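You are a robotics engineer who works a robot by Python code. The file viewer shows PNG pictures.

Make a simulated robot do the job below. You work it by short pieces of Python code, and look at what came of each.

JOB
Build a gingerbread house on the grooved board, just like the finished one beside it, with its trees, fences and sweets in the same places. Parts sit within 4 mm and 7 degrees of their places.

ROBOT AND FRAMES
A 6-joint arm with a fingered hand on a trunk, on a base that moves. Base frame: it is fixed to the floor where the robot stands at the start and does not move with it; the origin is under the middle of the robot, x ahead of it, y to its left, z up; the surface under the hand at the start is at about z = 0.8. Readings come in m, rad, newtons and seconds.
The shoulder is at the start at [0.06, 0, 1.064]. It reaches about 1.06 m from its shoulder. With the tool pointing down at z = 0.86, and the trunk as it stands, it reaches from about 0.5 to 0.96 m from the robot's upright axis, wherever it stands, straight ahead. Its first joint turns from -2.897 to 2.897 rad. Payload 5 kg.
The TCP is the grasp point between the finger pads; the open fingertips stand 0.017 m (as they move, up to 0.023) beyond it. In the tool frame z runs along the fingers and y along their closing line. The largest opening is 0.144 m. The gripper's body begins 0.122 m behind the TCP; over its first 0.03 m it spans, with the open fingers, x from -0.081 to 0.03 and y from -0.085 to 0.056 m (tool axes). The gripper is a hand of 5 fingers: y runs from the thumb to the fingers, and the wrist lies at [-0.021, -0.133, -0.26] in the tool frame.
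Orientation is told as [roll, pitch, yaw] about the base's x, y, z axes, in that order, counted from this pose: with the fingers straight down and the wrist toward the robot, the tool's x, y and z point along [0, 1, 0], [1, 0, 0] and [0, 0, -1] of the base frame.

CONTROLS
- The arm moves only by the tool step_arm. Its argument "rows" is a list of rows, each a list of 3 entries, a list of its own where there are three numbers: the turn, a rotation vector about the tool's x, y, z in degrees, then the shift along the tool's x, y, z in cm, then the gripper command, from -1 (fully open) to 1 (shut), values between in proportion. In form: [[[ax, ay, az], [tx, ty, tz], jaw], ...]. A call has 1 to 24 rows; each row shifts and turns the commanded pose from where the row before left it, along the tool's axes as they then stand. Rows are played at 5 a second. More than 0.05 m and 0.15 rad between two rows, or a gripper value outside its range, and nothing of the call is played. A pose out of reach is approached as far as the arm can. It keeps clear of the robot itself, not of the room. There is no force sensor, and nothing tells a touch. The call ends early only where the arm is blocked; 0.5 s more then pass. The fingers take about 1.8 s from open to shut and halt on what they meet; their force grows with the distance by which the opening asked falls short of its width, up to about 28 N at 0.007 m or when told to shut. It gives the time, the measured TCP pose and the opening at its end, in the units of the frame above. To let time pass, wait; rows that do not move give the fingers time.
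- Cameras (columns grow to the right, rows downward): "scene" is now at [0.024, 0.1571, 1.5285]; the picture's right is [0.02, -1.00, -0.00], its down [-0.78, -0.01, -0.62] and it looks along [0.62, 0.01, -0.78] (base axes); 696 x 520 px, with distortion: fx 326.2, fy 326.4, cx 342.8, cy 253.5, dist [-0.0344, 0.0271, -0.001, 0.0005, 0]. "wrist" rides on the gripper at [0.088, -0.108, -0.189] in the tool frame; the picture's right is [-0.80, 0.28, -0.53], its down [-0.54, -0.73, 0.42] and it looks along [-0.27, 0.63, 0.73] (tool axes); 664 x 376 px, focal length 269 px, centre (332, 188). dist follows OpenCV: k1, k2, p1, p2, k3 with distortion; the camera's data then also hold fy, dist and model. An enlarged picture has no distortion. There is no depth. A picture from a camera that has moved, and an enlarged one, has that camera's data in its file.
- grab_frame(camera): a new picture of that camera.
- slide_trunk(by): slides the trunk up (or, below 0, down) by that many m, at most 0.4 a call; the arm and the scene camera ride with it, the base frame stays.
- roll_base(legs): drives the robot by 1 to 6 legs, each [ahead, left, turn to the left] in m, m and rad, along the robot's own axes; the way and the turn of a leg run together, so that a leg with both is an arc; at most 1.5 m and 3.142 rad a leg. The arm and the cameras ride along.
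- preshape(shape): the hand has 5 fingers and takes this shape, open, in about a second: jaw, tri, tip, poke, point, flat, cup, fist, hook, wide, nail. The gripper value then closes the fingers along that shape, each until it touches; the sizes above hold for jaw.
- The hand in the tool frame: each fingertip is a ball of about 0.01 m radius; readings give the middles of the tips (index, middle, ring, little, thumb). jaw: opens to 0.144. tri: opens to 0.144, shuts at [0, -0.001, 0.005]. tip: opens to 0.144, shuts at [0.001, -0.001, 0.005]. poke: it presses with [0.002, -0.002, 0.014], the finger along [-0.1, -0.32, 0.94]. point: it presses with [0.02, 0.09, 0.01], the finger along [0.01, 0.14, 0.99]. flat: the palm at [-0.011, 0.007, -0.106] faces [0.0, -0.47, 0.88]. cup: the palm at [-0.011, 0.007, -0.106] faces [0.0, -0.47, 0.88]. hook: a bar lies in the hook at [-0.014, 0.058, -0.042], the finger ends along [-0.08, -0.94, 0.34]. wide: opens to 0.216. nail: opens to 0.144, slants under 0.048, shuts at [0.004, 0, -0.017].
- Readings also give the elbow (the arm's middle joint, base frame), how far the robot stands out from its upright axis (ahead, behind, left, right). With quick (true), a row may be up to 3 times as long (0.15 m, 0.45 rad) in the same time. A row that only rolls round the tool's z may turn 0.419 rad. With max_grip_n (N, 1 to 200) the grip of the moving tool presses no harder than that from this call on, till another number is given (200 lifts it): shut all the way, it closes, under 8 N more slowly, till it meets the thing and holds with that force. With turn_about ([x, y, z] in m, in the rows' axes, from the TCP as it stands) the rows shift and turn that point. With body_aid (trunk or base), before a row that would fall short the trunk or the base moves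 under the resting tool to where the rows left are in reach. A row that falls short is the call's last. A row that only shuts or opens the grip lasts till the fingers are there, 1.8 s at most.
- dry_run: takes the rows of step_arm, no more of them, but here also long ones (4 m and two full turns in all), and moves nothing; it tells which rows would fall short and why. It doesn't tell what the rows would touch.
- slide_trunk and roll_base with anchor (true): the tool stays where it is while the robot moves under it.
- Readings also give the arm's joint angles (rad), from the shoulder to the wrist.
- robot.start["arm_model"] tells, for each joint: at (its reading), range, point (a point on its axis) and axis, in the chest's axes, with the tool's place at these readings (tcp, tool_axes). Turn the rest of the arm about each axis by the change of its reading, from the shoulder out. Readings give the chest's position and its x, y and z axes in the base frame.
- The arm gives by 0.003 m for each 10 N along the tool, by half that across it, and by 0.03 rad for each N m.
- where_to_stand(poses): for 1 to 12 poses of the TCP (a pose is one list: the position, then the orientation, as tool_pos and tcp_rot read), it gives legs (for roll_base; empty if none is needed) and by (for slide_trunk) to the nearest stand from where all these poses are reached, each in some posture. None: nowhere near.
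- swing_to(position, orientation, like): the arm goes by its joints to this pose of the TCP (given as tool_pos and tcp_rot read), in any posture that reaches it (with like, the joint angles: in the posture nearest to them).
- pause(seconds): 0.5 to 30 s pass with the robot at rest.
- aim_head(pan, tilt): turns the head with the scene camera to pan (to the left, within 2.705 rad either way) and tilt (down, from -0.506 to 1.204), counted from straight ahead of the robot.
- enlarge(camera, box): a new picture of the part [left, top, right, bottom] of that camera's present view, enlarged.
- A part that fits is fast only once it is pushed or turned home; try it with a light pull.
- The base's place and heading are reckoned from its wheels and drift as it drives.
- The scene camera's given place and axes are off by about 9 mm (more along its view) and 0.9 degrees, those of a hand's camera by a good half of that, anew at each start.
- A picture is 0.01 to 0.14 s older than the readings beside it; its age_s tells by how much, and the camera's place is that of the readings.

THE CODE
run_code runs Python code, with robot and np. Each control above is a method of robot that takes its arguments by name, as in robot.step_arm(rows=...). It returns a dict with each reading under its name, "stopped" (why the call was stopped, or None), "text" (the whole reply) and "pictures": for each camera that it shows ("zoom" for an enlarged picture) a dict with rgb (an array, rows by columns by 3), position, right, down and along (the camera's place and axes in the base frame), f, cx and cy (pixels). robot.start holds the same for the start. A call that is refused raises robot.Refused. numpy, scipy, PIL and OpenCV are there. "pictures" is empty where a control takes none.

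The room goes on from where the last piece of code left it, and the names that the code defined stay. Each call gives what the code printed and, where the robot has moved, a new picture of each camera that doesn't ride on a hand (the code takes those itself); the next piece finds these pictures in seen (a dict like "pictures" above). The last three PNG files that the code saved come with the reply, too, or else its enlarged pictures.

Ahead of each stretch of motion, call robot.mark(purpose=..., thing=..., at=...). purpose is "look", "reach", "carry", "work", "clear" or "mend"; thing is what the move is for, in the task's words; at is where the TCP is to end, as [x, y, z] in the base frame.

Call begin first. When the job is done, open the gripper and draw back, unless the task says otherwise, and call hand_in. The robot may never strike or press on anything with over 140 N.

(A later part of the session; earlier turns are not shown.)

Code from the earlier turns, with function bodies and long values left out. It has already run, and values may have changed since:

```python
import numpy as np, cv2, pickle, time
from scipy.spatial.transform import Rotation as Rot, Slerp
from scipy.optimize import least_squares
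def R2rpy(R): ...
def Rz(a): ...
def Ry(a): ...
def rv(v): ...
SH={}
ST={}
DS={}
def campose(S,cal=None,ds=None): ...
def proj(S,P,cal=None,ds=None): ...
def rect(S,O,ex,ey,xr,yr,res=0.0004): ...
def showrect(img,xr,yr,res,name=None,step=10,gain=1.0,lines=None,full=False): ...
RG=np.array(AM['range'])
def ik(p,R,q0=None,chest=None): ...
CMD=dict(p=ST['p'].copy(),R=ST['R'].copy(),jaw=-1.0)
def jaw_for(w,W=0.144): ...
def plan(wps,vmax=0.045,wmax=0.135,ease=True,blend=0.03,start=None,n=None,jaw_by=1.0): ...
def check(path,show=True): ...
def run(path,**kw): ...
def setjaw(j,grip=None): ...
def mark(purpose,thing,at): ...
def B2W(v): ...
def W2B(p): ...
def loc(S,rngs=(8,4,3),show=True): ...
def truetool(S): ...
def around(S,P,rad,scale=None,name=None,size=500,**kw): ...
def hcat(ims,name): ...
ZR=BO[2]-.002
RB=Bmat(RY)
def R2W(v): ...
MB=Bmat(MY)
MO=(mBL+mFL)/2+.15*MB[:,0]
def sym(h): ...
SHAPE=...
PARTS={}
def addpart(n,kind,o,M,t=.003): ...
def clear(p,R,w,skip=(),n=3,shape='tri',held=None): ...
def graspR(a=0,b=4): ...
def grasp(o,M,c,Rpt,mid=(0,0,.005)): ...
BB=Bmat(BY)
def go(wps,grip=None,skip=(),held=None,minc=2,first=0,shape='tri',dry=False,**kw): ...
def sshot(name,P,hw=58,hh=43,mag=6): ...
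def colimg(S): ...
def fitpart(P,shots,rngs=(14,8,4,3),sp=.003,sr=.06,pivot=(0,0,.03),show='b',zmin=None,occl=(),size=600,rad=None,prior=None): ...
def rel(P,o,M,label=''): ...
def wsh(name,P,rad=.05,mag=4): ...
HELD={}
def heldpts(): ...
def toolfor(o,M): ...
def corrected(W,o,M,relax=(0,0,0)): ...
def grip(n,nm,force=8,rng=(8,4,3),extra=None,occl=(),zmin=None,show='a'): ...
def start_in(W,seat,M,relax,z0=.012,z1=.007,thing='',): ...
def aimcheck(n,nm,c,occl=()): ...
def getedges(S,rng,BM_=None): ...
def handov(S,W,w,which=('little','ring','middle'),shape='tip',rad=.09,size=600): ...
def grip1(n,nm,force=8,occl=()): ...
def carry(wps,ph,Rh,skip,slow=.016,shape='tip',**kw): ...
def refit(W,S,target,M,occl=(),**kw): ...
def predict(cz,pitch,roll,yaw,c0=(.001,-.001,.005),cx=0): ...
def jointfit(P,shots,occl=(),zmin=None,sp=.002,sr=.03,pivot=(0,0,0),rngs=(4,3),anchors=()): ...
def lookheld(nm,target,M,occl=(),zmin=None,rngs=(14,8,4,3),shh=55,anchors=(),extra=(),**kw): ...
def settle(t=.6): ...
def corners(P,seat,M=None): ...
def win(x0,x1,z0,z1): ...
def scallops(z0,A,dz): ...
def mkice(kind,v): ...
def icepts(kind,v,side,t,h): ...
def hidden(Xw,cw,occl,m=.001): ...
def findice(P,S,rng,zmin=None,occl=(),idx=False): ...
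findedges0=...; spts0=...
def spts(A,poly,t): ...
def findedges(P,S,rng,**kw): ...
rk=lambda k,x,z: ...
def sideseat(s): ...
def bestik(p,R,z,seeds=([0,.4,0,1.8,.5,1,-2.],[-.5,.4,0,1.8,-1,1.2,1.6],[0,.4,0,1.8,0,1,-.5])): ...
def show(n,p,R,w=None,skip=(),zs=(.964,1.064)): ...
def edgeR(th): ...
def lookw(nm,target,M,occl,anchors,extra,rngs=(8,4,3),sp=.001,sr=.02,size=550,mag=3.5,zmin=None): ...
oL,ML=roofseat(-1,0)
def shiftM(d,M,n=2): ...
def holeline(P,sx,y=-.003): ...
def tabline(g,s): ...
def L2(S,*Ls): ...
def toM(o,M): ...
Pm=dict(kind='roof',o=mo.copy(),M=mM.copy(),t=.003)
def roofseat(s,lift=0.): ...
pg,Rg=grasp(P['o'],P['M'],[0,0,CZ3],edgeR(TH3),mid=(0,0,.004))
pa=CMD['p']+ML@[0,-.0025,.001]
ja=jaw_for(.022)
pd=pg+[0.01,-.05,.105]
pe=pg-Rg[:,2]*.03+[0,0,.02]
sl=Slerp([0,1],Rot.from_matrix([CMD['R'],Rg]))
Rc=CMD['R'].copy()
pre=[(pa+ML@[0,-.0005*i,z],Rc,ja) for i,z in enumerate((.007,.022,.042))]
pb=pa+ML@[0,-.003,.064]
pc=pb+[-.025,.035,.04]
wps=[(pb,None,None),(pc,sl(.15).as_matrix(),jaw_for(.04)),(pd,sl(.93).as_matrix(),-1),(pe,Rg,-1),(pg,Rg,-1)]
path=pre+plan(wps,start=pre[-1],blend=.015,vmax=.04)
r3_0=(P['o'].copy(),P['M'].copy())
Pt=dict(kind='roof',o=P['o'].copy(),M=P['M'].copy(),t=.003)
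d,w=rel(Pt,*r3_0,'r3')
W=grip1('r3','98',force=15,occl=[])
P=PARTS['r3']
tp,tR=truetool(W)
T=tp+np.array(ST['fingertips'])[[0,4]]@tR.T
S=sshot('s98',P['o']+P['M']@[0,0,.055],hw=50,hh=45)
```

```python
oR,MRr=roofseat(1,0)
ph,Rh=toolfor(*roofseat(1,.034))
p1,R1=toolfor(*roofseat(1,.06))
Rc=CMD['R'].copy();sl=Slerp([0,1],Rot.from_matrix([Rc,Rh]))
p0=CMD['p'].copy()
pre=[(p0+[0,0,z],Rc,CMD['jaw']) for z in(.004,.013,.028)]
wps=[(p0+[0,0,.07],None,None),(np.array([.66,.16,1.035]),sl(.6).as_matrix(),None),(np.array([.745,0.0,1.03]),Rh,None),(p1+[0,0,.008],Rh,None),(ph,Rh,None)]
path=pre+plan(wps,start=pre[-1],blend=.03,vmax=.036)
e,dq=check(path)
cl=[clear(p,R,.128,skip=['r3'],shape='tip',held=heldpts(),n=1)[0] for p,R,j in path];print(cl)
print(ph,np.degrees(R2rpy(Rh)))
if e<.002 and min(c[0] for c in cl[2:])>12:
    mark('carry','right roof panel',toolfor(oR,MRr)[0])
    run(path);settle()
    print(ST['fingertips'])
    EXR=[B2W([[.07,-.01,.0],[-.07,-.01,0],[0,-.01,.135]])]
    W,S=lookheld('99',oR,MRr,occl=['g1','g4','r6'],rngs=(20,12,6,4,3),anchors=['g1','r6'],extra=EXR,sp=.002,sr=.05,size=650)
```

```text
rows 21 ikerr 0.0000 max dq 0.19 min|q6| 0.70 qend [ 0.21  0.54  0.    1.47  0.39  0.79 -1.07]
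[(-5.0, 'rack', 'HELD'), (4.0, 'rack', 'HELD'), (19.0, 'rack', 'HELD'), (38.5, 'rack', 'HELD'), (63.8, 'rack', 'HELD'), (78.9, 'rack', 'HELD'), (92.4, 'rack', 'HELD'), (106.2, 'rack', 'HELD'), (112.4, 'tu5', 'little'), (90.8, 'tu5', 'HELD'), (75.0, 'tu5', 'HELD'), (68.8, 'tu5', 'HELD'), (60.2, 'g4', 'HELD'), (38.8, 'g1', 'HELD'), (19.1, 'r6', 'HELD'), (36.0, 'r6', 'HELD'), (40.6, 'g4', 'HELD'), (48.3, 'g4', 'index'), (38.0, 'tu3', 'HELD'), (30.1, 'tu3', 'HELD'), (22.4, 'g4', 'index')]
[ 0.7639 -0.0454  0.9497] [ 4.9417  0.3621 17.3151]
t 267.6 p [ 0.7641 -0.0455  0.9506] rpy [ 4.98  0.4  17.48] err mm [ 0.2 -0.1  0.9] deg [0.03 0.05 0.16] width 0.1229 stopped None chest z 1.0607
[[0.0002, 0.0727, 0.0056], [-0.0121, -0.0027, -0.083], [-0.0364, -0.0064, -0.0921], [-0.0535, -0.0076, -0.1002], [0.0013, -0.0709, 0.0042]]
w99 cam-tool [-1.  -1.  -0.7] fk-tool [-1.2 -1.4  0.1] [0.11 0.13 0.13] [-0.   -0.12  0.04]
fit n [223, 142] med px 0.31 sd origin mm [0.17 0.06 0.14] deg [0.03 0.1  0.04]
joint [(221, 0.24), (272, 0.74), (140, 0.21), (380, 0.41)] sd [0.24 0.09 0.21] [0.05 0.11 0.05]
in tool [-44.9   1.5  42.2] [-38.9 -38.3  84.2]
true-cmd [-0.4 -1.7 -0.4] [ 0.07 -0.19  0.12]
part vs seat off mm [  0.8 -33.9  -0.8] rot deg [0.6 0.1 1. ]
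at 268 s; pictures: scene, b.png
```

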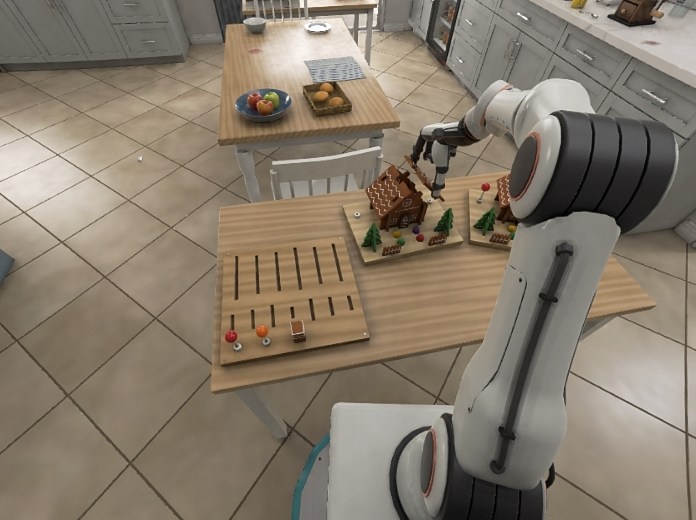

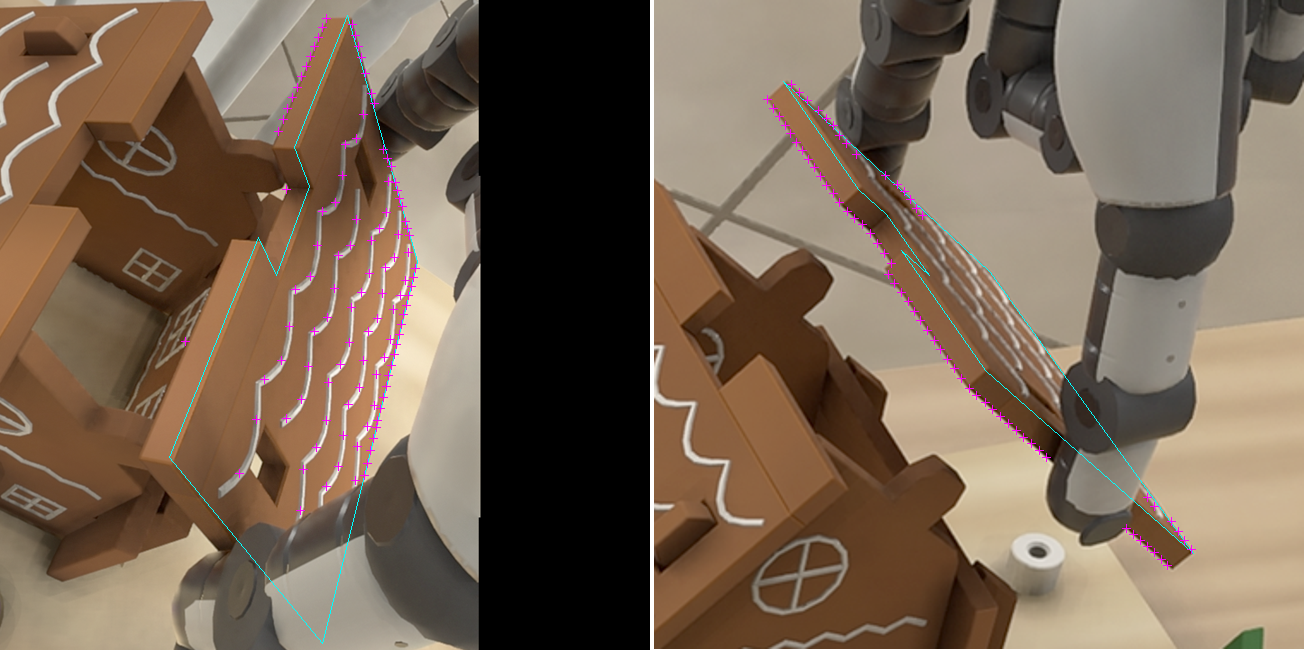

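```python
p,R=corrected(W,*roofseat(1,.016))
print((p-CMD['p'])@MRr*1000)
go([(p,R,None)],skip=['r3'],held=heldpts(),shape='tip',vmax=.012,minc=0)
settle()
W,S=lookheld('100',oR,MRr,occl=['g1','g4','r6'],rngs=(6,4,3),anchors=['g1','r6'],extra=EXR,sp=.001,sr=.02,size=650)
print(ST['fingertips'])
```

```text
[-1.0032 18.5881  0.783 ]
rows 4 ikerr 0.0000 max dq 0.03 min|q6| 0.71 qend [ 0.19  0.52  0.    1.53  0.44  0.71 -1.07]
clear [((9.5, 'g1', 'thumb'), 3)]
t 269.6 p [ 0.7577 -0.0341  0.9383] rpy [ 4.24 -0.34 17.02] err mm [-1.3 -1.5  1.2] deg [-0.12  0.08  0.37] width 0.1235 stopped None chest z 1.0607
w100 cam-tool [-1.1  0.6 -0.6] fk-tool [-0.7  0.2 -0.4] [-0.08  0.1  -0.02] [-0.04 -0.06 -0.1 ]
loc: too few edges 14
fit n [230, 96] med px 0.42 sd origin mm [0.18 0.06 0.18] deg [0.03 0.1  0.04]
joint [(228, 0.3), (266, 0.64), (117, 0.31), (385, 0.43)] sd [0.23 0.1  0.23] [0.05 0.1  0.05]
in tool [-45.2   1.9  42.4] [-38.9 -38.4  84.3]
true-cmd [-1.  -1.5 -0.3] [-0.03 -0.24  0.26]
part vs seat off mm [ -0.1 -16.   -0.3] rot deg [-0.1 -0.3  0.3]
[[0.0002, 0.0727, 0.0056], [-0.0121, -0.0027, -0.083], [-0.0364, -0.0064, -0.0921], [-0.0535, -0.0076, -0.1002], [-0.0005, -0.0713, 0.0037]]
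at 270 s; pictures: scene, b.png
```

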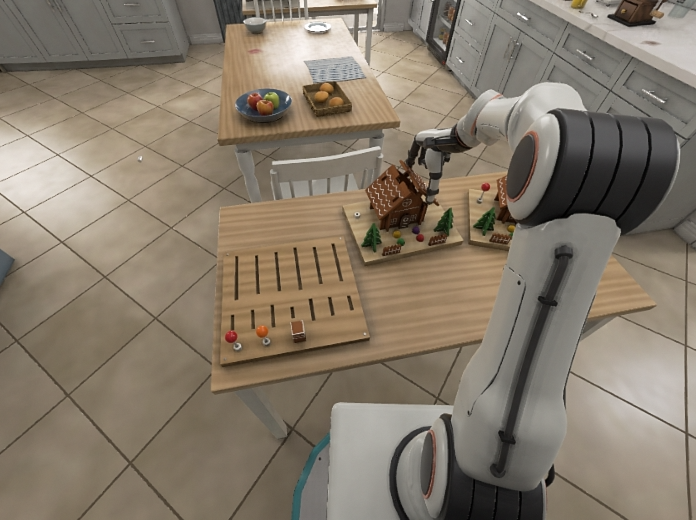

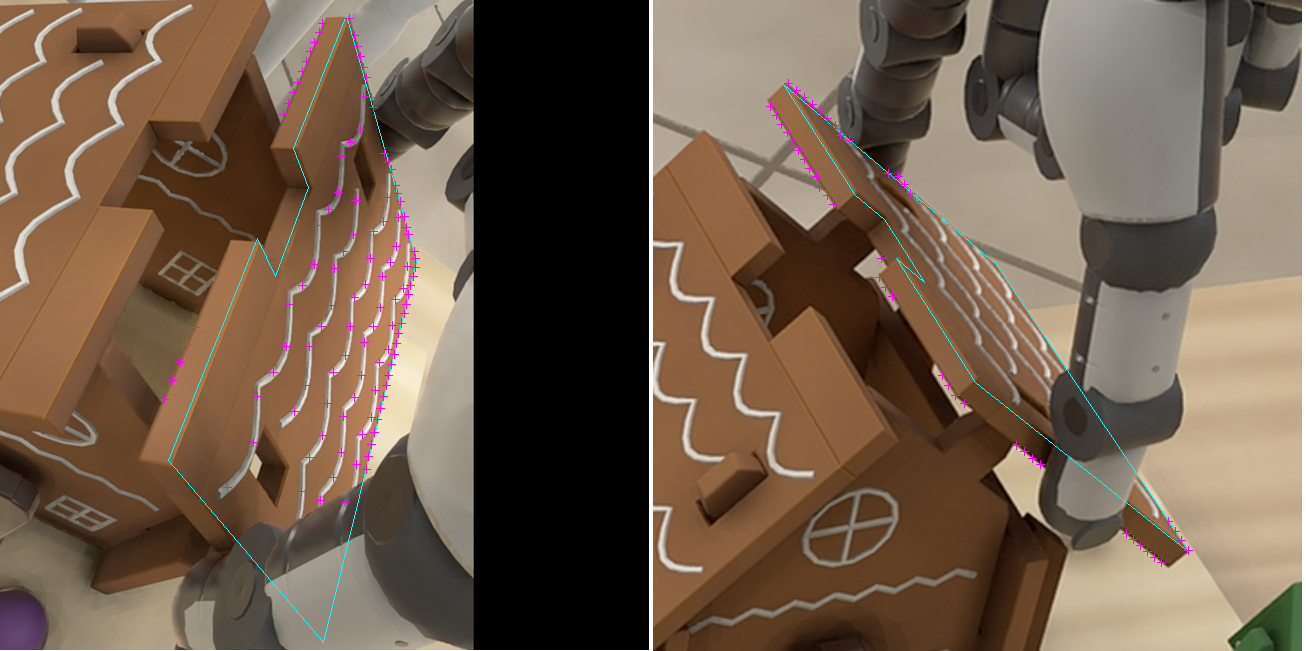

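```python
p0=CMD['p'].copy()
run([(p0+MRr@[0,y,.0002],CMD['R'],CMD['jaw']) for y in(.002,.0065,.010)])
settle()
W,S=lookheld('101',oR,MRr,occl=['g1','g4','r6'],rngs=(6,4,3),anchors=['g1','r6'],extra=EXR,sp=.001,sr=.02,size=650)
```

```text
t 271.3 p [ 0.7559 -0.0269  0.9307] rpy [ 4.24 -0.34 17.02] err mm [-1.  -1.2  0.5] deg [-0.12  0.08  0.37] width 0.1235 stopped None chest z 1.0607
w101 cam-tool [ 1.6  0.2 -0.6] fk-tool [-1.   0.4  0.4] [ 0.06  0.21 -0.1 ] [ 0.07 -0.04 -0.13]
fit n [212, 59] med px 0.37 sd origin mm [0.22 0.09 0.24] deg [0.04 0.1  0.05]
joint [(214, 0.26), (255, 0.55), (73, 0.83), (371, 0.39)] sd [0.27 0.12 0.29] [0.05 0.11 0.07]
in tool [-45.2   1.7  42.2] [-39.  -38.5  84.3]
true-cmd [-0.6 -0.9  0. ] [-0.05 -0.19  0.28]
part vs seat off mm [-0.  -5.6  0.3] rot deg [-0.2 -0.2  0.3]
at 272 s; pictures: scene, b.png
```

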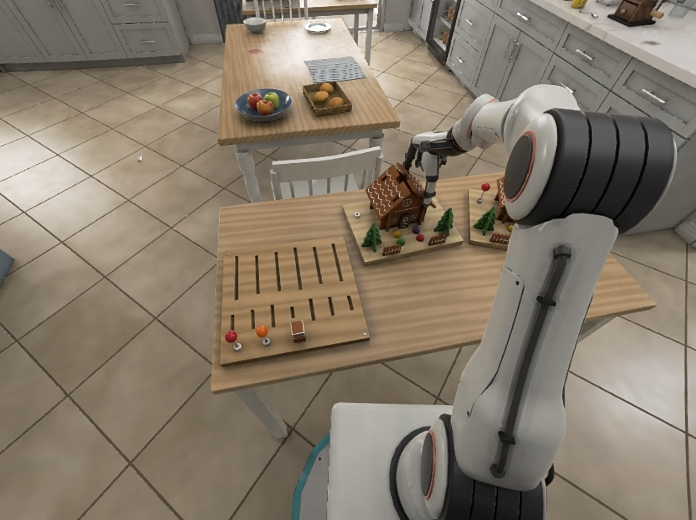

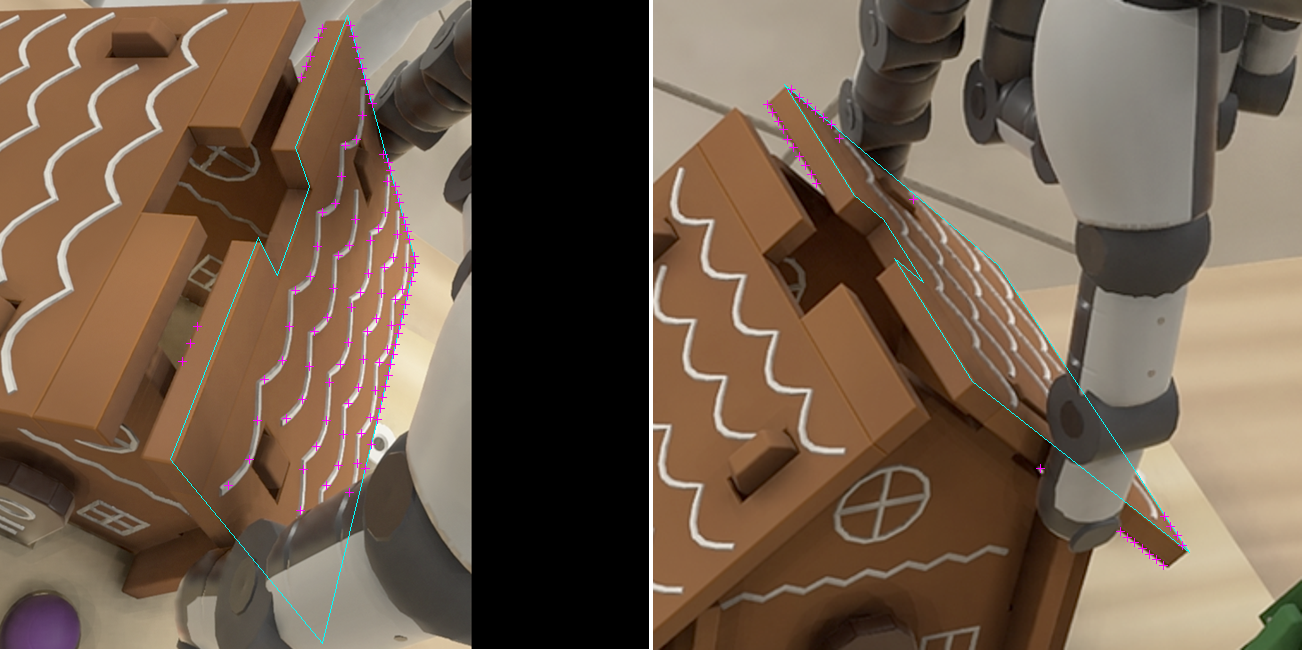

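```python
p0=CMD['p'].copy()
run([(p0+MRr@[0,y,-.0003],CMD['R'],CMD['jaw']) for y in(.0025,.005,.0066)])
settle()
W,S=lookheld('102',oR,MRr,occl=['g1','g4','r6'],rngs=(6,4,3),anchors=['g1','r6'],extra=EXR,sp=.001,sr=.02,size=650)
```

```text
t 272.8 p [ 0.7549 -0.0236  0.9248] rpy [ 4.07 -0.34 17.07] err mm [-0.7 -2.1 -0.5] deg [-0.28  0.03  0.43] width 0.1235 stopped None chest z 1.0607
w102 cam-tool [ 0.7  0.5 -0.4] fk-tool [-0.7  0.2  2.6] [-0.07  0.16  0.08] [-0.04 -0.11 -0.05]
fit n [192, 34] med px 0.29 sd origin mm [0.22 0.1  0.27] deg [0.04 0.09 0.05]
joint [(186, 0.21), (254, 0.56), (36, 0.63), (371, 0.45)] sd [0.3  0.14 0.35] [0.06 0.12 0.07]
in tool [-44.7   1.2  41.8] [-38.8 -38.2  84.4]
true-cmd [-0.7 -1.7 -0.2] [-0.07 -0.2   0.25]
part vs seat off mm [-0.5  0.2  0.5] rot deg [-0.  -0.1  0.3]
at 273 s; pictures: scene, b.png
```

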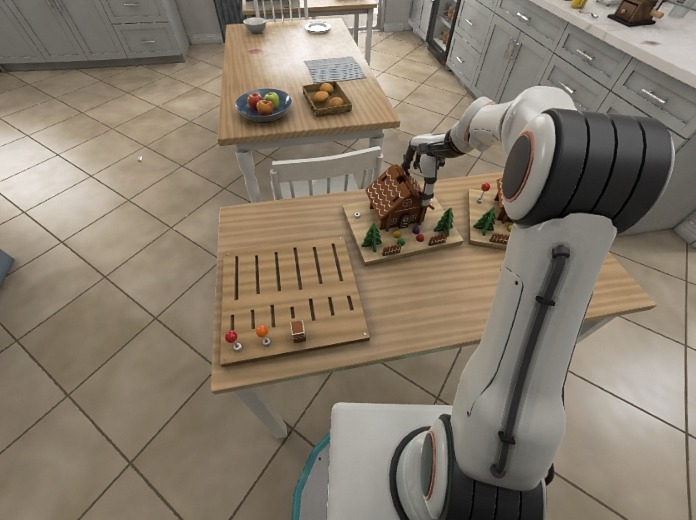

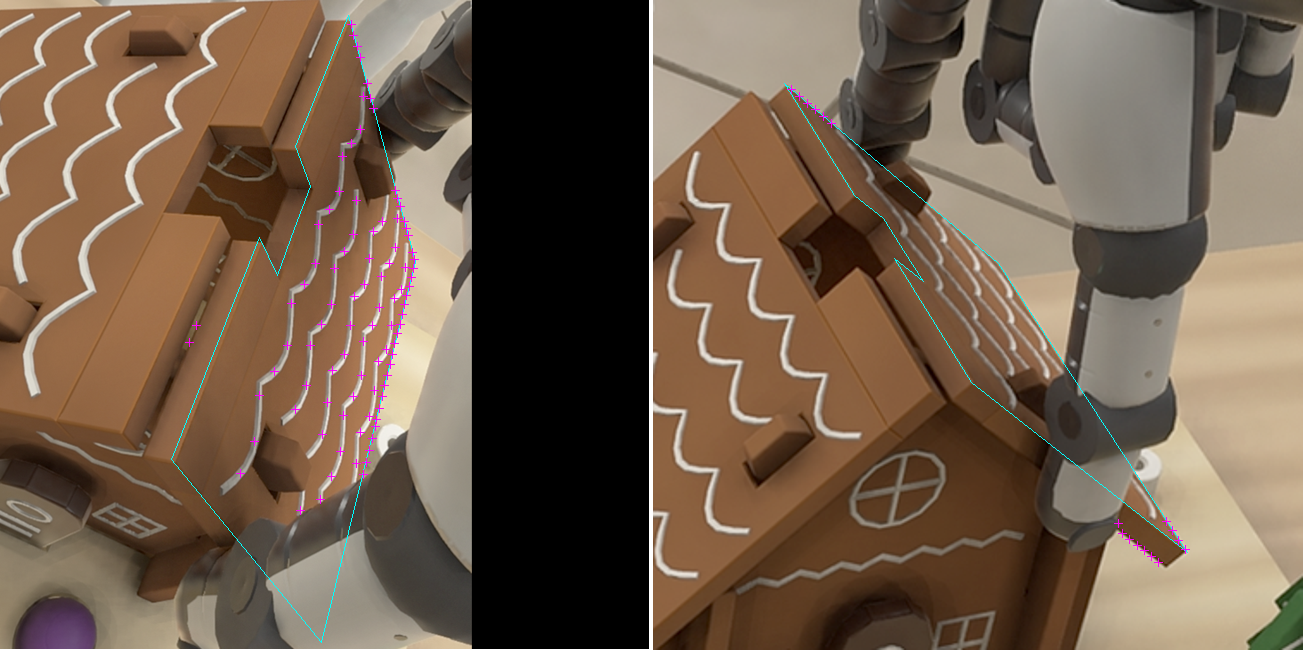

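```python
cc=R2W([.010,-.130,.02])
S=sshot('s103',cc,hw=25,hh=25);DS['s103']=DS['s102'].copy()
ims=[around(S,cc,.04,size=450,gain=1.4)]
for k in SH:
    Q=SH[k]
    if Q['cam']!='wrist': continue
    try:
        uv=proj(Q,cc[None])[0];h,w=Q['rgb'].shape[:2];cp,cR=campose(Q)
        dep=(cc-cp)@cR[:,2]
        if dep>0 and 20<uv[0]<w-20 and 20<uv[1]<h-20: print(k,uv.round(),'cam in rack',((cp-cc)@RB*1000).round(),'px/mm',round(np.linalg.norm(proj(Q,(cc+[0,0,.001])[None])[0]-uv),2))
    except Exception as e: print(k,e)
for k in('w20','w9h'): ims.append(around(SH[k],cc,.04,size=450,gain=1.4))
hcat(ims,'a')
cm=MO+MB@[0,.035,.15]
hcat([around(SH[k],cm,.04,size=500,gain=1.4) for k in('sm','s1','w1')],'c')
```

```text
w20 [889. 558.] cam in rack [253. -53. 231.] px/mm 2.4
w39 [563. 133.] cam in rack [-179.  157.  225.] px/mm 2.16
w40 [528. 148.] cam in rack [-178.  157.  224.] px/mm 2.17
w45 [574.  26.] cam in rack [-231.  176.  167.] px/mm 2.55
w46 [572.  27.] cam in rack [-230.  176.  167.] px/mm 2.55
w49 [93. 78.] cam in rack [108. -41. 191.] px/mm 2.43
w50 [91. 77.] cam in rack [108. -41. 191.] px/mm 2.44
at 273 s; pictures: a.png, c.png
```

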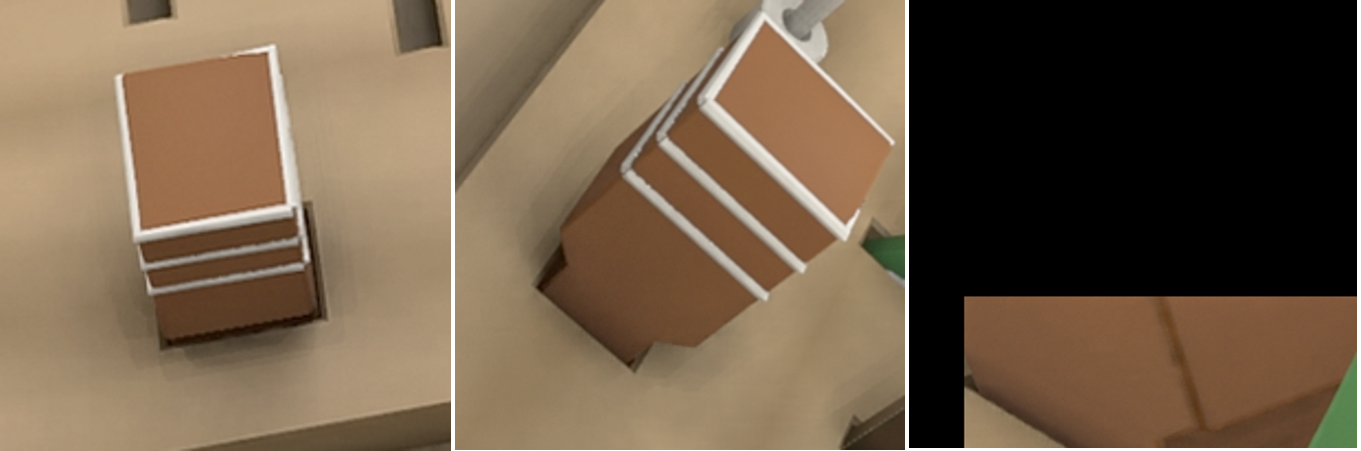

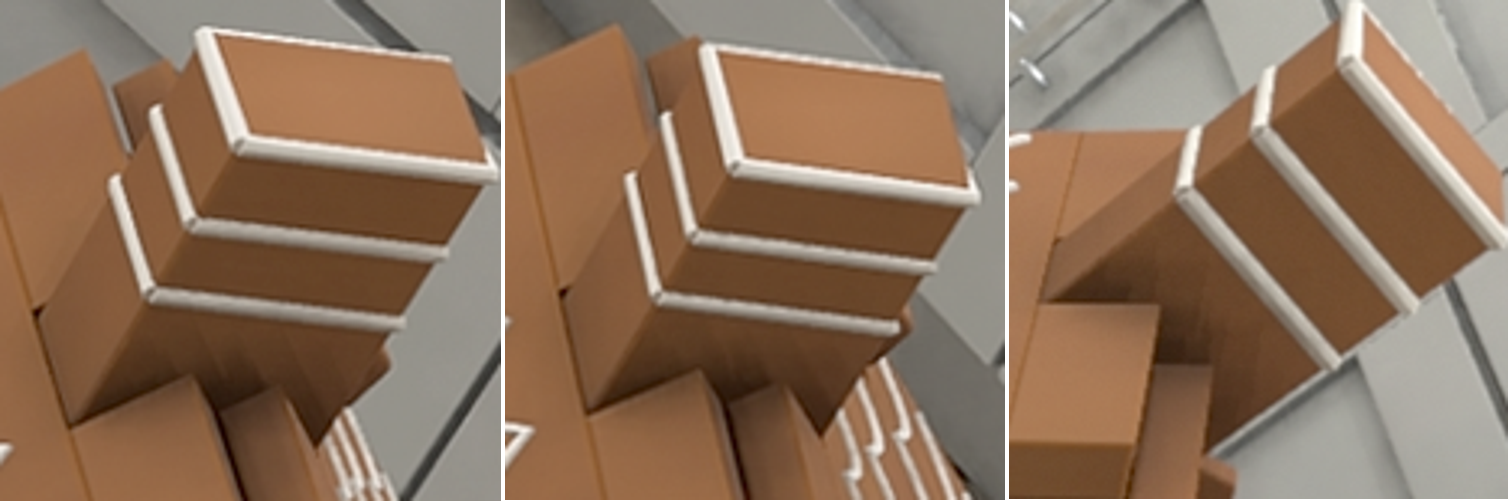

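```python
hcat([around(SH[k],cc,.04,size=450,gain=1.4) for k in('w39','w45','w49')],'a')
# rectified views of the +x face of the chimney in the rack and of the model chimney's front face
ims=[]
for k,xx in(('w20',.022),('w49',.022),('w39',-.002),('w45',-.002)):
    im=rect(SH[k],R2W([xx,-.130,0]),RB[:,1],np.array([0,0,1.]),(-.025,.025),(-.012,.055),res=.00015)
    ims.append(showrect(im,(-.025,.025),(-.012,.055),.00015,step=5,gain=1.4,full=True))
hcat(ims,'b')
ims=[]
for k in('sm','s1','w1'):
    im=rect(SH[k],MO+MB@[0,.035-.012-.0011,0],MB[:,0],np.array([0,0,1.]),(-.03,.03),(.115,.185),res=.00015)
    ims.append(showrect(im,(-.03,.03),(.115,.185),.00015,step=5,gain=1.4,full=True))
hcat(ims,'c')
```

```text
at 273 s; pictures: a.png, b.png, c.png
```

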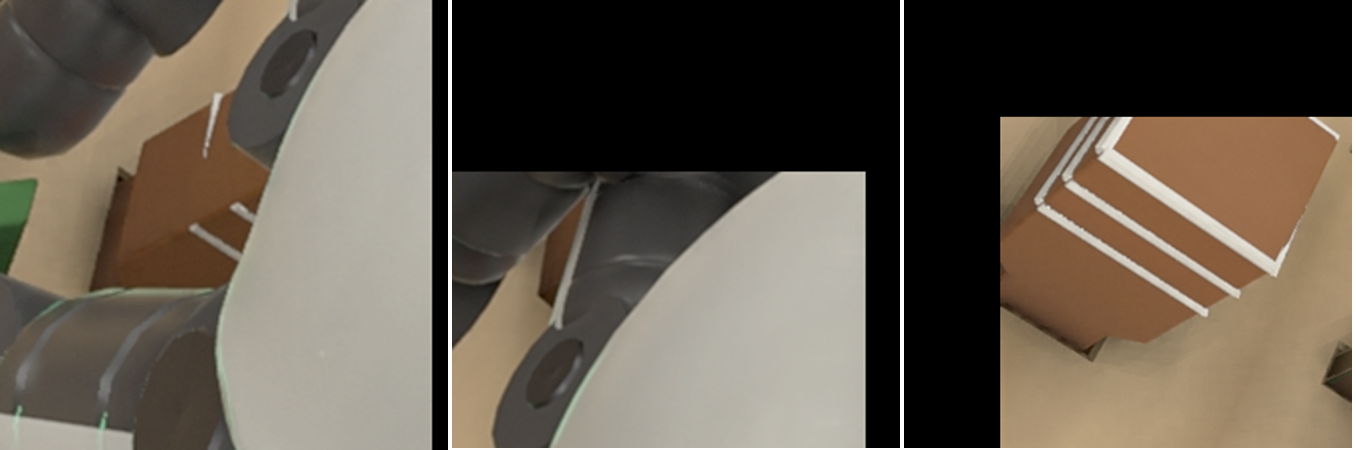

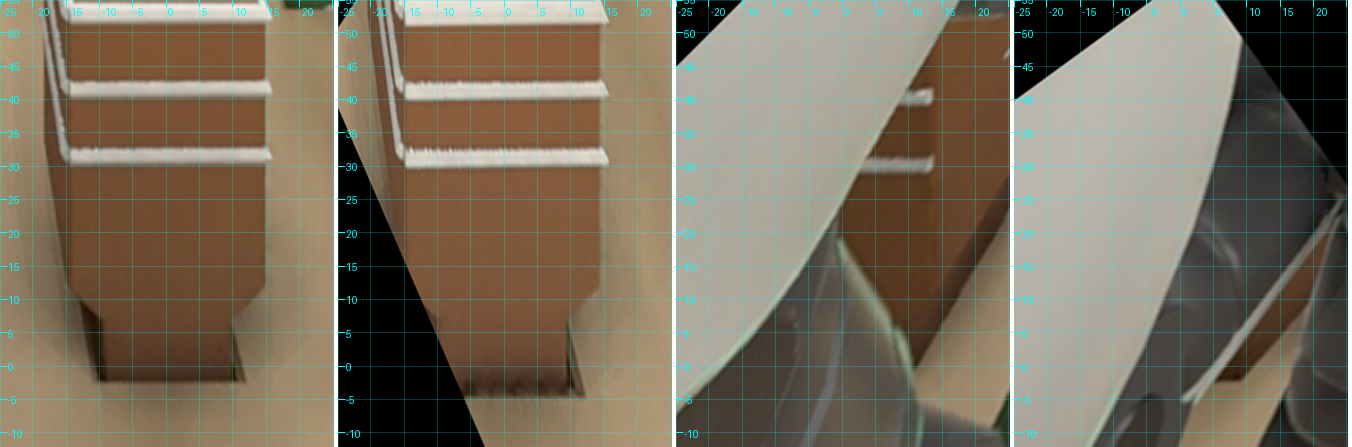

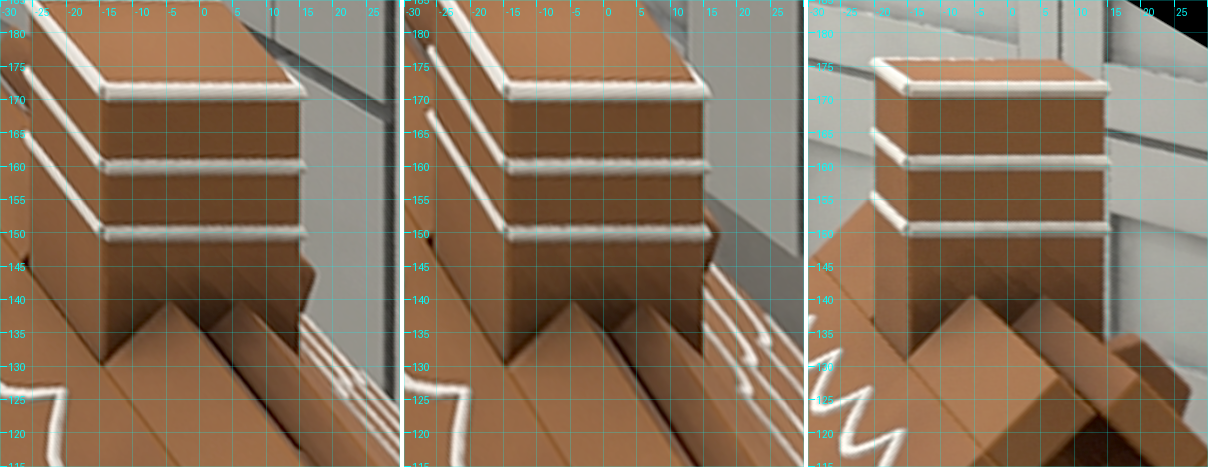

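```python
src='''
CH=dict(hw=.0146,ht=.012,z=np.array([.041,.051,.0625]),off=.0002)
def bandpts(P,S,ch=None,step=.003):
    ch=ch or CH;cam=(campose(S)[0]-P['o'])@P['M'];out=[]
    for k in range(3):
        for ax,s in((0,1),(0,-1),(1,1),(1,-1)):
            h=(ch['hw'],ch['ht'])
            if not(s*cam[ax]>h[ax]+.25*np.linalg.norm(cam)*(k<2) or (k==2 and s*cam[ax]>-.35*np.linalg.norm(cam))): continue
            for u in np.linspace(-.8,.8,7): out.append((k,ax,s,u))
    return np.array(out)
def bandX(A,ch=None):
    ch=ch or CH;h=np.array([ch['hw'],ch['ht']]);X=np.zeros((len(A),3));T=X.copy();i=np.arange(len(A));ax=A[:,1].astype(int)
    X[i,ax]=A[:,2]*(h[ax]+ch['off']);X[i,1-ax]=A[:,3]*h[1-ax];X[:,2]=ch['z'][A[:,0].astype(int)];T[i,1-ax]=1
    return X,T
def findbands(P,S,rng):
    A=bandpts(P,S);X,T=bandX(A);Xw=P['o']+X@P['M'].T;uv=proj(S,Xw)
    t=proj(S,Xw+T@P['M'].T*.001)-uv;t/=np.linalg.norm(t,axis=1)[:,None];n=np.stack([-t[:,1],t[:,0]],1)
    cp,cR=campose(S);wpx=np.linalg.norm(proj(S,Xw[:1]+cR[:,0]*.001)-uv[:1])
    ss=np.arange(-rng-3*wpx,rng+3*wpx,.25);Q=(uv[:,None,:]+ss[None,:,None]*n[:,None,:]-.5).astype(np.float32)
    col=np.exp(cv2.remap(colimg(S),Q[...,0],Q[...,1],cv2.INTER_LINEAR))-12
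    wh=col[...,2]/(col[...,0]+5);ok=np.zeros(len(X),bool);f=uv.copy();h,w=S['rgb'].shape[:2]
    for i in range(len(X)):
        j=np.argmax(col[i,:,2]-1000*(np.abs(ss)>rng+.3*wpx));lo=np.percentile(wh[i],15);th=(wh[i,j]+max(lo,.5))/2+.03
        if wh[i,j]<.75 or lo>.58 or col[i,j,2]<110: continue
        a=b=j
        while a>0 and wh[i,a]>th: a-=1
        while b<len(ss)-1 and wh[i,b]>th: b+=1
        if a==0 or b==len(ss)-1 or not(.9*wpx<ss[b]-ss[a]<3.6*wpx): continue
        ok[i]=True;f[i]=uv[i]+n[i]*(ss[a]+ss[b])/2
    ok&=(uv[:,0]>6)&(uv[:,0]<w-6)&(uv[:,1]>6)&(uv[:,1]<h-6)
    return A[ok],f[ok],n[ok]
def chimlines(P,S):
    po=SHAPE['chim'];L=[proj(S,P['o']+np.c_[np.r_[po[:,0],po[0,0]],np.full(len(po)+1,y),np.r_[po[:,1],po[0,1]]]@P['M'].T) for y in(-P['t'],P['t'])]
    for x,z in po:
        if x: L.append(proj(S,P['o']+np.array([[x,-P['t'],z],[x,P['t'],z]])@P['M'].T))
    return L
def fitchim(P,shots,rngs=(8,5,3),sp=.002,sr=.03,pivot=(0,0,.045),dims=False,show='a',size=500,edges=True,zmin=None):
    o0,M0=P['o'].copy(),P['M'].copy();pv=np.array(pivot,float);x=np.zeros(11);ch0=dict(CH);poly=SHAPE['chim']
    sg=np.r_[np.ones(3)*sp,np.ones(3)*sr,np.ones(5)*(.001 if dims else 1e-6)]
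    def pose(x): M=M0@rv(x[3:6]);return o0+M0@(pv+x[:3])-M@pv,M,dict(hw=ch0['hw']+x[6],ht=ch0['ht']+x[7],z=ch0['z']+x[8:11],off=ch0['off'])
    for rng in rngs:
        E=[(S,*findbands(P,S,rng)) for S in shots];k=max(.8,rng/4)
        F=[(S,*findedges0(P,S,min(rng,4),zmin=zmin)) for S in shots] if edges else []
        F=[(S,A[m],f[m],n[m]) for S,A,f,n in F if len(A) for m in[spts0(A,poly,P['t'])[:,2]<.038]]
        def res(x):
            o,M,ch=pose(x);r=[x/sg]
            for S,A,f,n in E:
                if len(A): e=((proj(S,o+bandX(A,ch)[0]@M.T)-f)*n).sum(1);r.append(np.arctan(e/k/1.3)*k*1.3/.9)
            for S,A,f,n in F:
                if len(A): e=((proj(S,o+spts0(A,poly,ch['ht'])@M.T)-f)*n).sum(1);r.append(np.arctan(e/k/1.3)*k*1.3/.9)
            return np.concatenate(r)
        q=least_squares(res,x,x_scale=sg);x=q.x;P['o'],P['M'],ch=pose(x);CH.update(ch);P['t']=ch['ht']
    C=np.linalg.pinv((q.jac*sg).T@(q.jac*sg));sd=np.sqrt(np.diag(C))*sg
    print('chim n',[len(e[1]) for e in E],[len(e[1]) for e in F],'med %.2f'%np.median(np.abs(q.fun[11:])),'sd',(sd[:3]*1000).round(2),np.degrees(sd[3:6]).round(2))
    if show: hcat([around(S,P['o']+P['M']@[0,0,.03],.045,size=size,gain=1.3,lines=chimlines(P,S),pts=np.vstack([f]+[g[2] for g in F if g[0] is S])) for S,A,f,n in E],show)
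'''
open('lib14.py','w').write(src);exec(src)
SHAPE['chim']=sym([(0,0),(9.6,0),(9.6,17),(14.6,22),(14.6,63),(0,63)])
addpart('chim','chim',R2W([.010,-.130,-.010]),RB@Rz(90),t=.012);C=PARTS['chim'];c0=(C['o'].copy(),C['M'].copy())
fitchim(C,[SH['s103'],SH['w20'],SH['w49']],dims=True,sp=[.002,.002,.0001],sr=.02,zmin=ZR+.002);rel(C,*c0);print(CH)
```

```text
chim n [22, 29, 23] [10, 16, 12] med 0.38 sd [0.08 0.07 0.09] [0.24 0.23 0.24]
 off mm [-0.   1.1 -0. ] rot deg [ 0.6 -0.2  0.3]
{'hw': np.float64(0.014455781387123378), 'ht': np.float64(0.012680370633927443), 'z': array([0.042 , 0.0522, 0.0638]), 'off': 0.0002}
at 273 s; pictures: a.png
```

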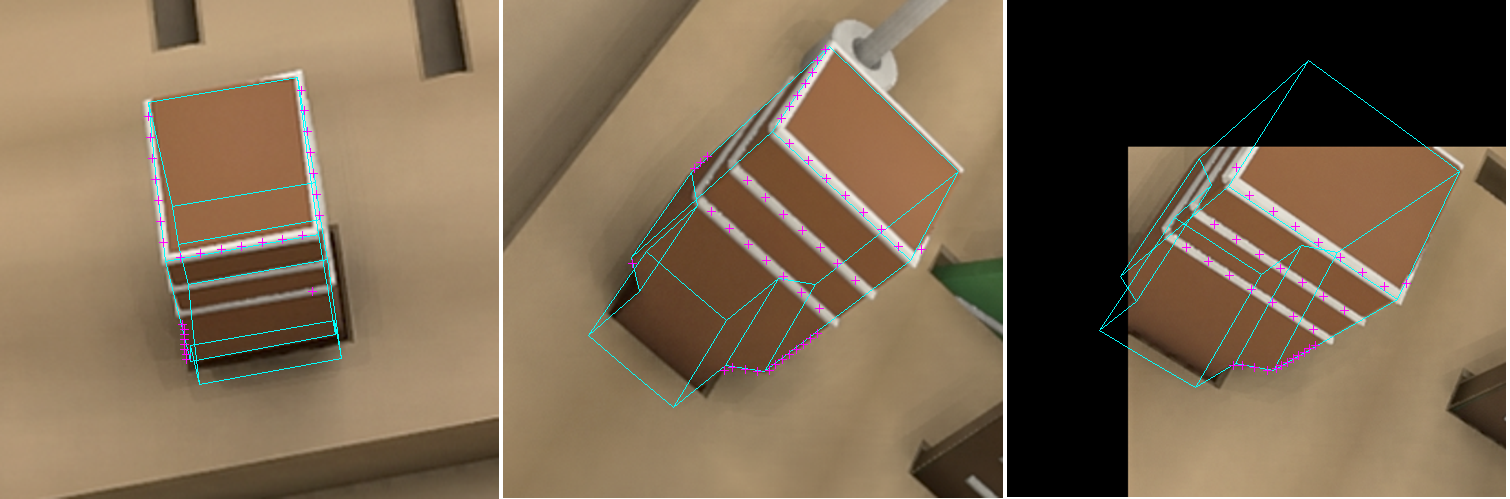

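```python
SHAPE['chim']=sym([(0,0),(9.6,0),(9.6,17.5),(14.5,22.4),(14.5,63.8),(0,63.8)])
Cm=dict(kind='chim',o=MO+MB@[0,.034,.109],M=MB.copy(),t=CH['ht'])
ch_s=dict(CH)
fitchim(Cm,[SH['sm'],SH['s1'],SH['w1']],dims=False,sp=.003,sr=.01,edges=False,show='c')
print('model chim in model frame',((Cm['o']-MO)@MB*1000).round(1),np.degrees(Rot.from_matrix(MB.T@Cm['M']).as_rotvec()).round(1))
print('in left-roof frame',((Cm['o']-Pm['o'])@Pm['M']*1000).round(1))
cs=PARTS['r6']['o']+PARTS['r6']['M']@((Cm['o']-Pm['o'])@Pm['M']);print('my seat by left roof',(W2B(cs)*1000).round(1))
for k in('r6','r3'):
    Q=PARTS[k];print(k,(W2B(Q['o']+np.array([[sx*.0136,y,.0989] for sx in(-1,1) for y in(-.003,.003)])@Q['M'].T)*1000).round(1).tolist())
print(PARTS['lolR'],PARTS['lolO'],C['o'])
def tst(n,p,R,w,skip,z=1.061):
    q,e=ik(p,R,[0,.5,0,1.8,.3,.8,-1.]) 
    best=(q,e)
    for s in([-.5,.4,0,2.,1.8,.8,-1.7],[-.5,.4,0,1.8,-1,1.2,1.6],[0,.4,0,1.8,.5,1,-2.]):
        q,e=ik(p,R,s,chest=[ST['chest position'][0],ST['chest position'][1],z])
        if e<best[1]-1e-5: best=(q,e)
    print(n,p.round(3),np.degrees(R2rpy(R)).round(0),best[0].round(2),'err %.4f'%best[1],clear(p,R,w,skip=skip,shape='tip',n=2))
print('ranges',RG.round(2).tolist())
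for flip in(0,180):
  for a in(-30,-15,0,15,30):
    Rpt=Rz(flip)@graspR(a,0)
    p,R=grasp(C['o'],C['M'],[0,0,.047],Rpt);tst(f'pick f{flip} a{a}',p,R,.04,['chim'])
    for f2_ in (0,180):
        M_=BB@Rz(f2_);p,R=grasp(B2W([0,.035,.109]),M_,[0,0,.047],Rpt)
        if abs(np.degrees(R2rpy(R))[2])<60: tst('     place',p,R,.04,['chim'])
```

```text
chim n [41, 42, 25] [] med 0.24 sd [0.16 0.26 0.15] [0.42 0.26 0.39]
model chim in model frame [ -0.4  34.1 108.9] [ 0.8 -0.3  0. ]
in left-roof frame [-0.5 23.6 92. ]
my seat by left roof [ -0.9  35.6 108.3]
r6 [[-14.8, 48.6, 132.0], [-10.5, 48.6, 127.8], [-14.8, 21.4, 132.0], [-10.5, 21.4, 127.7]]
r3 [[13.4, 20.8, 132.5], [9.1, 20.7, 128.2], [13.2, 48.0, 132.4], [9.0, 47.9, 128.2]]
{'kind': 'ball', 'o': array([0.3067, 0.406 , 0.881 ]), 'M': array([[ 0.2179,  0.976 ,  0.    ],
       [-0.976 ,  0.2179,  0.    ],
       [ 0.    ,  0.    ,  1.    ]]), 't': 0.013} {'kind': 'ball', 'o': array([0.3209, 0.3425, 0.881 ]), 'M': array([[ 0.2179,  0.976 ,  0.    ],
       [-0.976 ,  0.2179,  0.    ],
       [ 0.    ,  0.    ,  1.    ]]), 't': 0.013} [0.337  0.2704 0.809 ]
ranges [[-2.86, 2.86], [-1.47, 2.06], [0.0, 0.0], [0.03, 2.57], [-2.86, 2.86], [-2.86, 2.86], [-3.0, 3.0]]
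pick f0 a-30 [0.339 0.27  0.86 ] [ 30.  -1. 103.] [-0.36  0.45  0.    1.99  0.34  1.47 -2.15] err 0.0000 [(9.8, 'lolO', 'index'), (26.5, 'rack', 'thumb')]
     place [0.746 0.013 0.981] [30.  0. 17.] [ 0.27  0.61  0.    1.38  0.6   1.16 -1.17] err 0.0000 [(3.7, 'r3', 'thumb'), (4.1, 'r6', 'index')]
pick f0 a-15 [0.338 0.27  0.861] [ 15.  -1. 103.] [-0.38  0.26  0.    2.18  0.5   1.21 -2.23] err 0.0000 [(8.3, 'lolO', 'index'), (26.6, 'rack', 'thumb')]
     place [0.746 0.014 0.982] [15.  0. 17.] [ 0.18  0.49  0.    1.49  0.47  0.92 -1.05] err 0.0000 [(3.7, 'r3', 'index'), (3.8, 'r6', 'index')]
pick f0 a0 [0.337 0.27  0.861] [ -0.  -1. 103.] [-0.41  0.07  0.    2.38  0.71  0.96 -2.37] err 0.0000 [(8.4, 'lolO', 'index'), (26.3, 'rack', 'index')]
     place [0.746 0.016 0.982] [ 0.  0. 17.] [ 0.08  0.4   0.    1.58  0.24  0.68 -0.83] err 0.0000 [(3.3, 'r3', 'index'), (3.5, 'r6', 'index')]
pick f0 a15 [0.336 0.269 0.861] [-15.  -1. 103.] [-0.45 -0.08  0.    2.57  1.02  0.73 -2.63] err 0.0028 [(10.2, 'lolO', 'index'), (26.1, 'rack', 'index')]
     place [0.745 0.017 0.982] [-15.   0.  17.] [-0.04  0.35  0.    1.67 -0.24  0.51 -0.39] err 0.0000 [(3.0, 'r3', 'index'), (3.4, 'r6', 'index')]
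pick f0 a30 [0.334 0.269 0.86 ] [-30.  -1. 103.] [-0.5  -0.08  0.    2.57  1.22  0.61 -2.84] err 0.0515 [(13.3, 'lolO', 'index'), (26.0, 'rack', 'index')]
     place [0.745 0.018 0.981] [-30.   0.  17.] [-0.16  0.34  0.    1.74 -0.96  0.51  0.2 ] err 0.0000 [(2.8, 'r3', 'index'), (3.4, 'r6', 'index')]
pick f180 a-30 [0.334 0.269 0.86 ] [ 30.   1. -77.] [-1.3   0.23  0.    2.33  2.77 -1.37  0.61] err 0.0000 [(6.2, 'lolO', 'thumb'), (26.3, 'rack', 'index')]
     place [0.746 0.013 0.981] [30.  0. 17.] [ 0.27  0.61  0.    1.38  0.6   1.16 -1.17] err 0.0000 [(3.7, 'r3', 'thumb'), (4.1, 'r6', 'index')]
pick f180 a-15 [0.336 0.269 0.861] [ 15.   1. -77.] [-1.17  0.22  0.    2.22 -0.99  1.41  2.56] err 0.0000 [(4.0, 'lolO', 'thumb'), (25.9, 'rack', 'index')]
     place [0.746 0.014 0.982] [15.  0. 17.] [ 0.18  0.49  0.    1.49  0.47  0.92 -1.05] err 0.0000 [(3.7, 'r3', 'index'), (3.8, 'r6', 'index')]
pick f180 a0 [0.337 0.27  0.861] [  0.   1. -77.] [-1.05  0.29  0.    2.08 -0.89  1.54  2.18] err 0.0000 [(3.2, 'lolO', 'thumb'), (25.7, 'rack', 'index')]
     place [0.746 0.016 0.982] [ 0.  0. 17.] [ 0.08  0.4   0.    1.58  0.24  0.68 -0.83] err 0.0000 [(3.3, 'r3', 'index'), (3.5, 'r6', 'index')]
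pick f180 a15 [0.338 0.27  0.861] [-15.   1. -77.] [-0.95  0.4   0.    1.92 -0.85  1.73  1.82] err 0.0000 [(3.9, 'lolO', 'thumb'), (25.4, 'rack', 'index')]
     place [0.745 0.017 0.982] [-15.   0.  17.] [-0.04  0.35  0.    1.67 -0.24  0.51 -0.39] err 0.0000 [(3.0, 'r3', 'index'), (3.4, 'r6', 'index')]
pick f180 a30 [0.339 0.27  0.86 ] [-30.   1. -77.] [-0.87  0.56  0.    1.74 -0.89  1.97  1.47] err 0.0000 [(5.7, 'lolO', 'thumb'), (25.3, 'rack', 'index')]
     place [0.745 0.018 0.981] [-30.   0.  17.] [-0.16  0.34  0.    1.74 -0.96  0.51  0.2 ] err 0.0000 [(2.8, 'r3', 'index'), (3.4, 'r6', 'index')]
at 273 s; pictures: c.png
```

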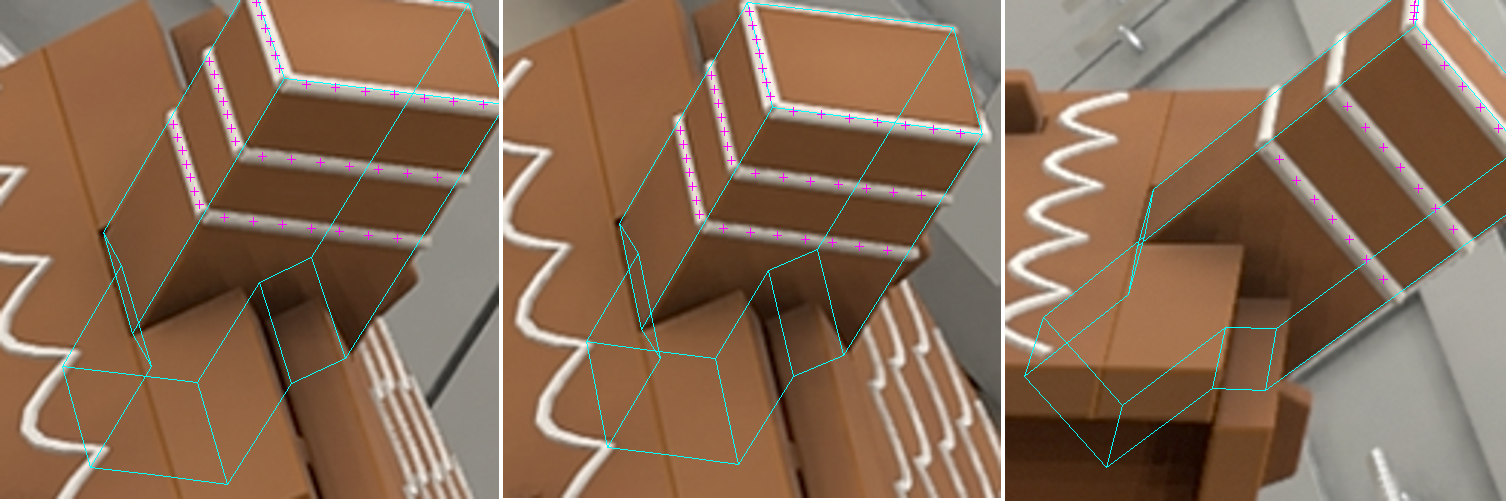

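```python
RPC=graspR(-10,3)
pg,Rg=grasp(C['o'],C['M'],[0,0,.053],RPC)
print(clear(pg,Rg,.037,skip=['chim'],shape='tip'),((pg+np.array([[0,.028,.0058],[0,-.029,.0038]])@Rg.T-C['o'])@C['M']*1000).round(1))
print('place',clear(*grasp(B2W([-.0006,.035,.1085]),BB,[0,0,.053],RPC),.037,skip=['chim'],shape='tip'))
Rc=CMD['R'].copy();p0=CMD['p']+MRr@[0,-.0008,0];sl=Slerp([0,1],Rot.from_matrix([Rc,Rg]))
jc=jaw_for(.037)
wps=[(p0+[0,-.004,.05],None,-1),(p0+[-.02,.01,.10],sl(.05).as_matrix(),-.9),(np.array([.45,.2,1.0]),sl(.85).as_matrix(),jc),(pg+[0,0,.06],Rg,jc),(pg+[0,0,.022],Rg,jc)]
path=plan(wps,start=(p0,Rc,-1.),blend=.025,vmax=.042)
e,dq=check(path)
cl=[clear(p,R,(1-j)*.072,shape='tip',n=1)[0] for p,R,j in path];print(cl)
if e<.002 and min(c[0] for c in cl)>6 and len(path)<=24:
    mark('clear','right roof panel',p0+[0,0,.06])
    run([(p0,Rc,-1.)]);settle(.5);print(ST['fingertips'])
    V=PARTS['r3']['o']+np.c_[SHAPE['roof'][:,0],0*SHAPE['roof'][:,0],SHAPE['roof'][:,1]]@PARTS['r3']['M'].T
    W=wsh('w104',np.vstack([V,*EXR]),.02,mag=3.5);loc(W,show=False)
    jointfit(PARTS['r3'],[W],occl=[PARTS[k] for k in('g1','g4','r6')],sp=.001,sr=.01,pivot=(0,0,.07),anchors=['g1','r6']);rel(PARTS['r3'],oR,MRr,'released')
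    around(W,B2W([0,.035,.13]),.07,size=800,name='a',gain=1.3)
```

```text
[(13.8, 'lolO', 'index'), (31.1, 'rack', 'thumb'), (49.1, 'table', 'thumb')] [[ -0.1  28.   53.7]
 [  0.2 -29.   52.7]]
place [(7.9, 'r3', 'thumb'), (8.5, 'r6', 'thumb'), (16.4, 'g1', 'thumb')]
rows 18 ikerr 0.0000 max dq 0.15 min|q6| 0.67 qend [-0.35  0.15  0.    2.24  0.54  1.22 -2.3 ]
[(10.3, 'r3', 'index'), (27.3, 'r3', 'index'), (40.5, 'r3', 'index'), (47.0, 'r6', 'index'), (65.8, 'r6', 'index'), (82.0, 'g1', 'index'), (97.8, 'tu5', 'index'), (99.2, 'tu5', 'index'), (117.1, 'tu5', 'index'), (133.9, 'tu5', 'thumb'), (155.3, 'tu5', 'thumb'), (157.9, 'chim', 'index'), (124.9, 'chim', 'index'), (90.7, 'chim', 'index'), (63.1, 'chim', 'index'), (40.6, 'chim', 'index'), (18.7, 'chim', 'thumb'), (8.7, 'chim', 'thumb')]
t 275.1 p [ 0.7553 -0.0233  0.9255] rpy [ 4.3  -0.4  16.96] err mm [-0.4 -1.3 -0.4] deg [-0.05  0.04  0.31] width 0.1351 stopped None chest z 1.0607
[[0.0004, 0.0788, 0.0045], [-0.0115, -0.0061, -0.0663], [-0.0351, -0.0095, -0.0781], [-0.0517, -0.0122, -0.0878], [-0.0002, -0.0835, 0.0029]]
w104 cam-tool [-0.2 -0.8  0.5] fk-tool [-1.2  0.2  0.9] [-0.01  0.21  0.06] [-0.05 -0.04  0.04]
loc: too few edges 13
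joint [(186, 0.18), (248, 0.64)] sd [0.33 0.18 0.41] [0.06 0.12 0.08]
released off mm [-1.1  0.3 -0.1] rot deg [-0. -0.  0.]
at 278 s; pictures: scene, a.png
```

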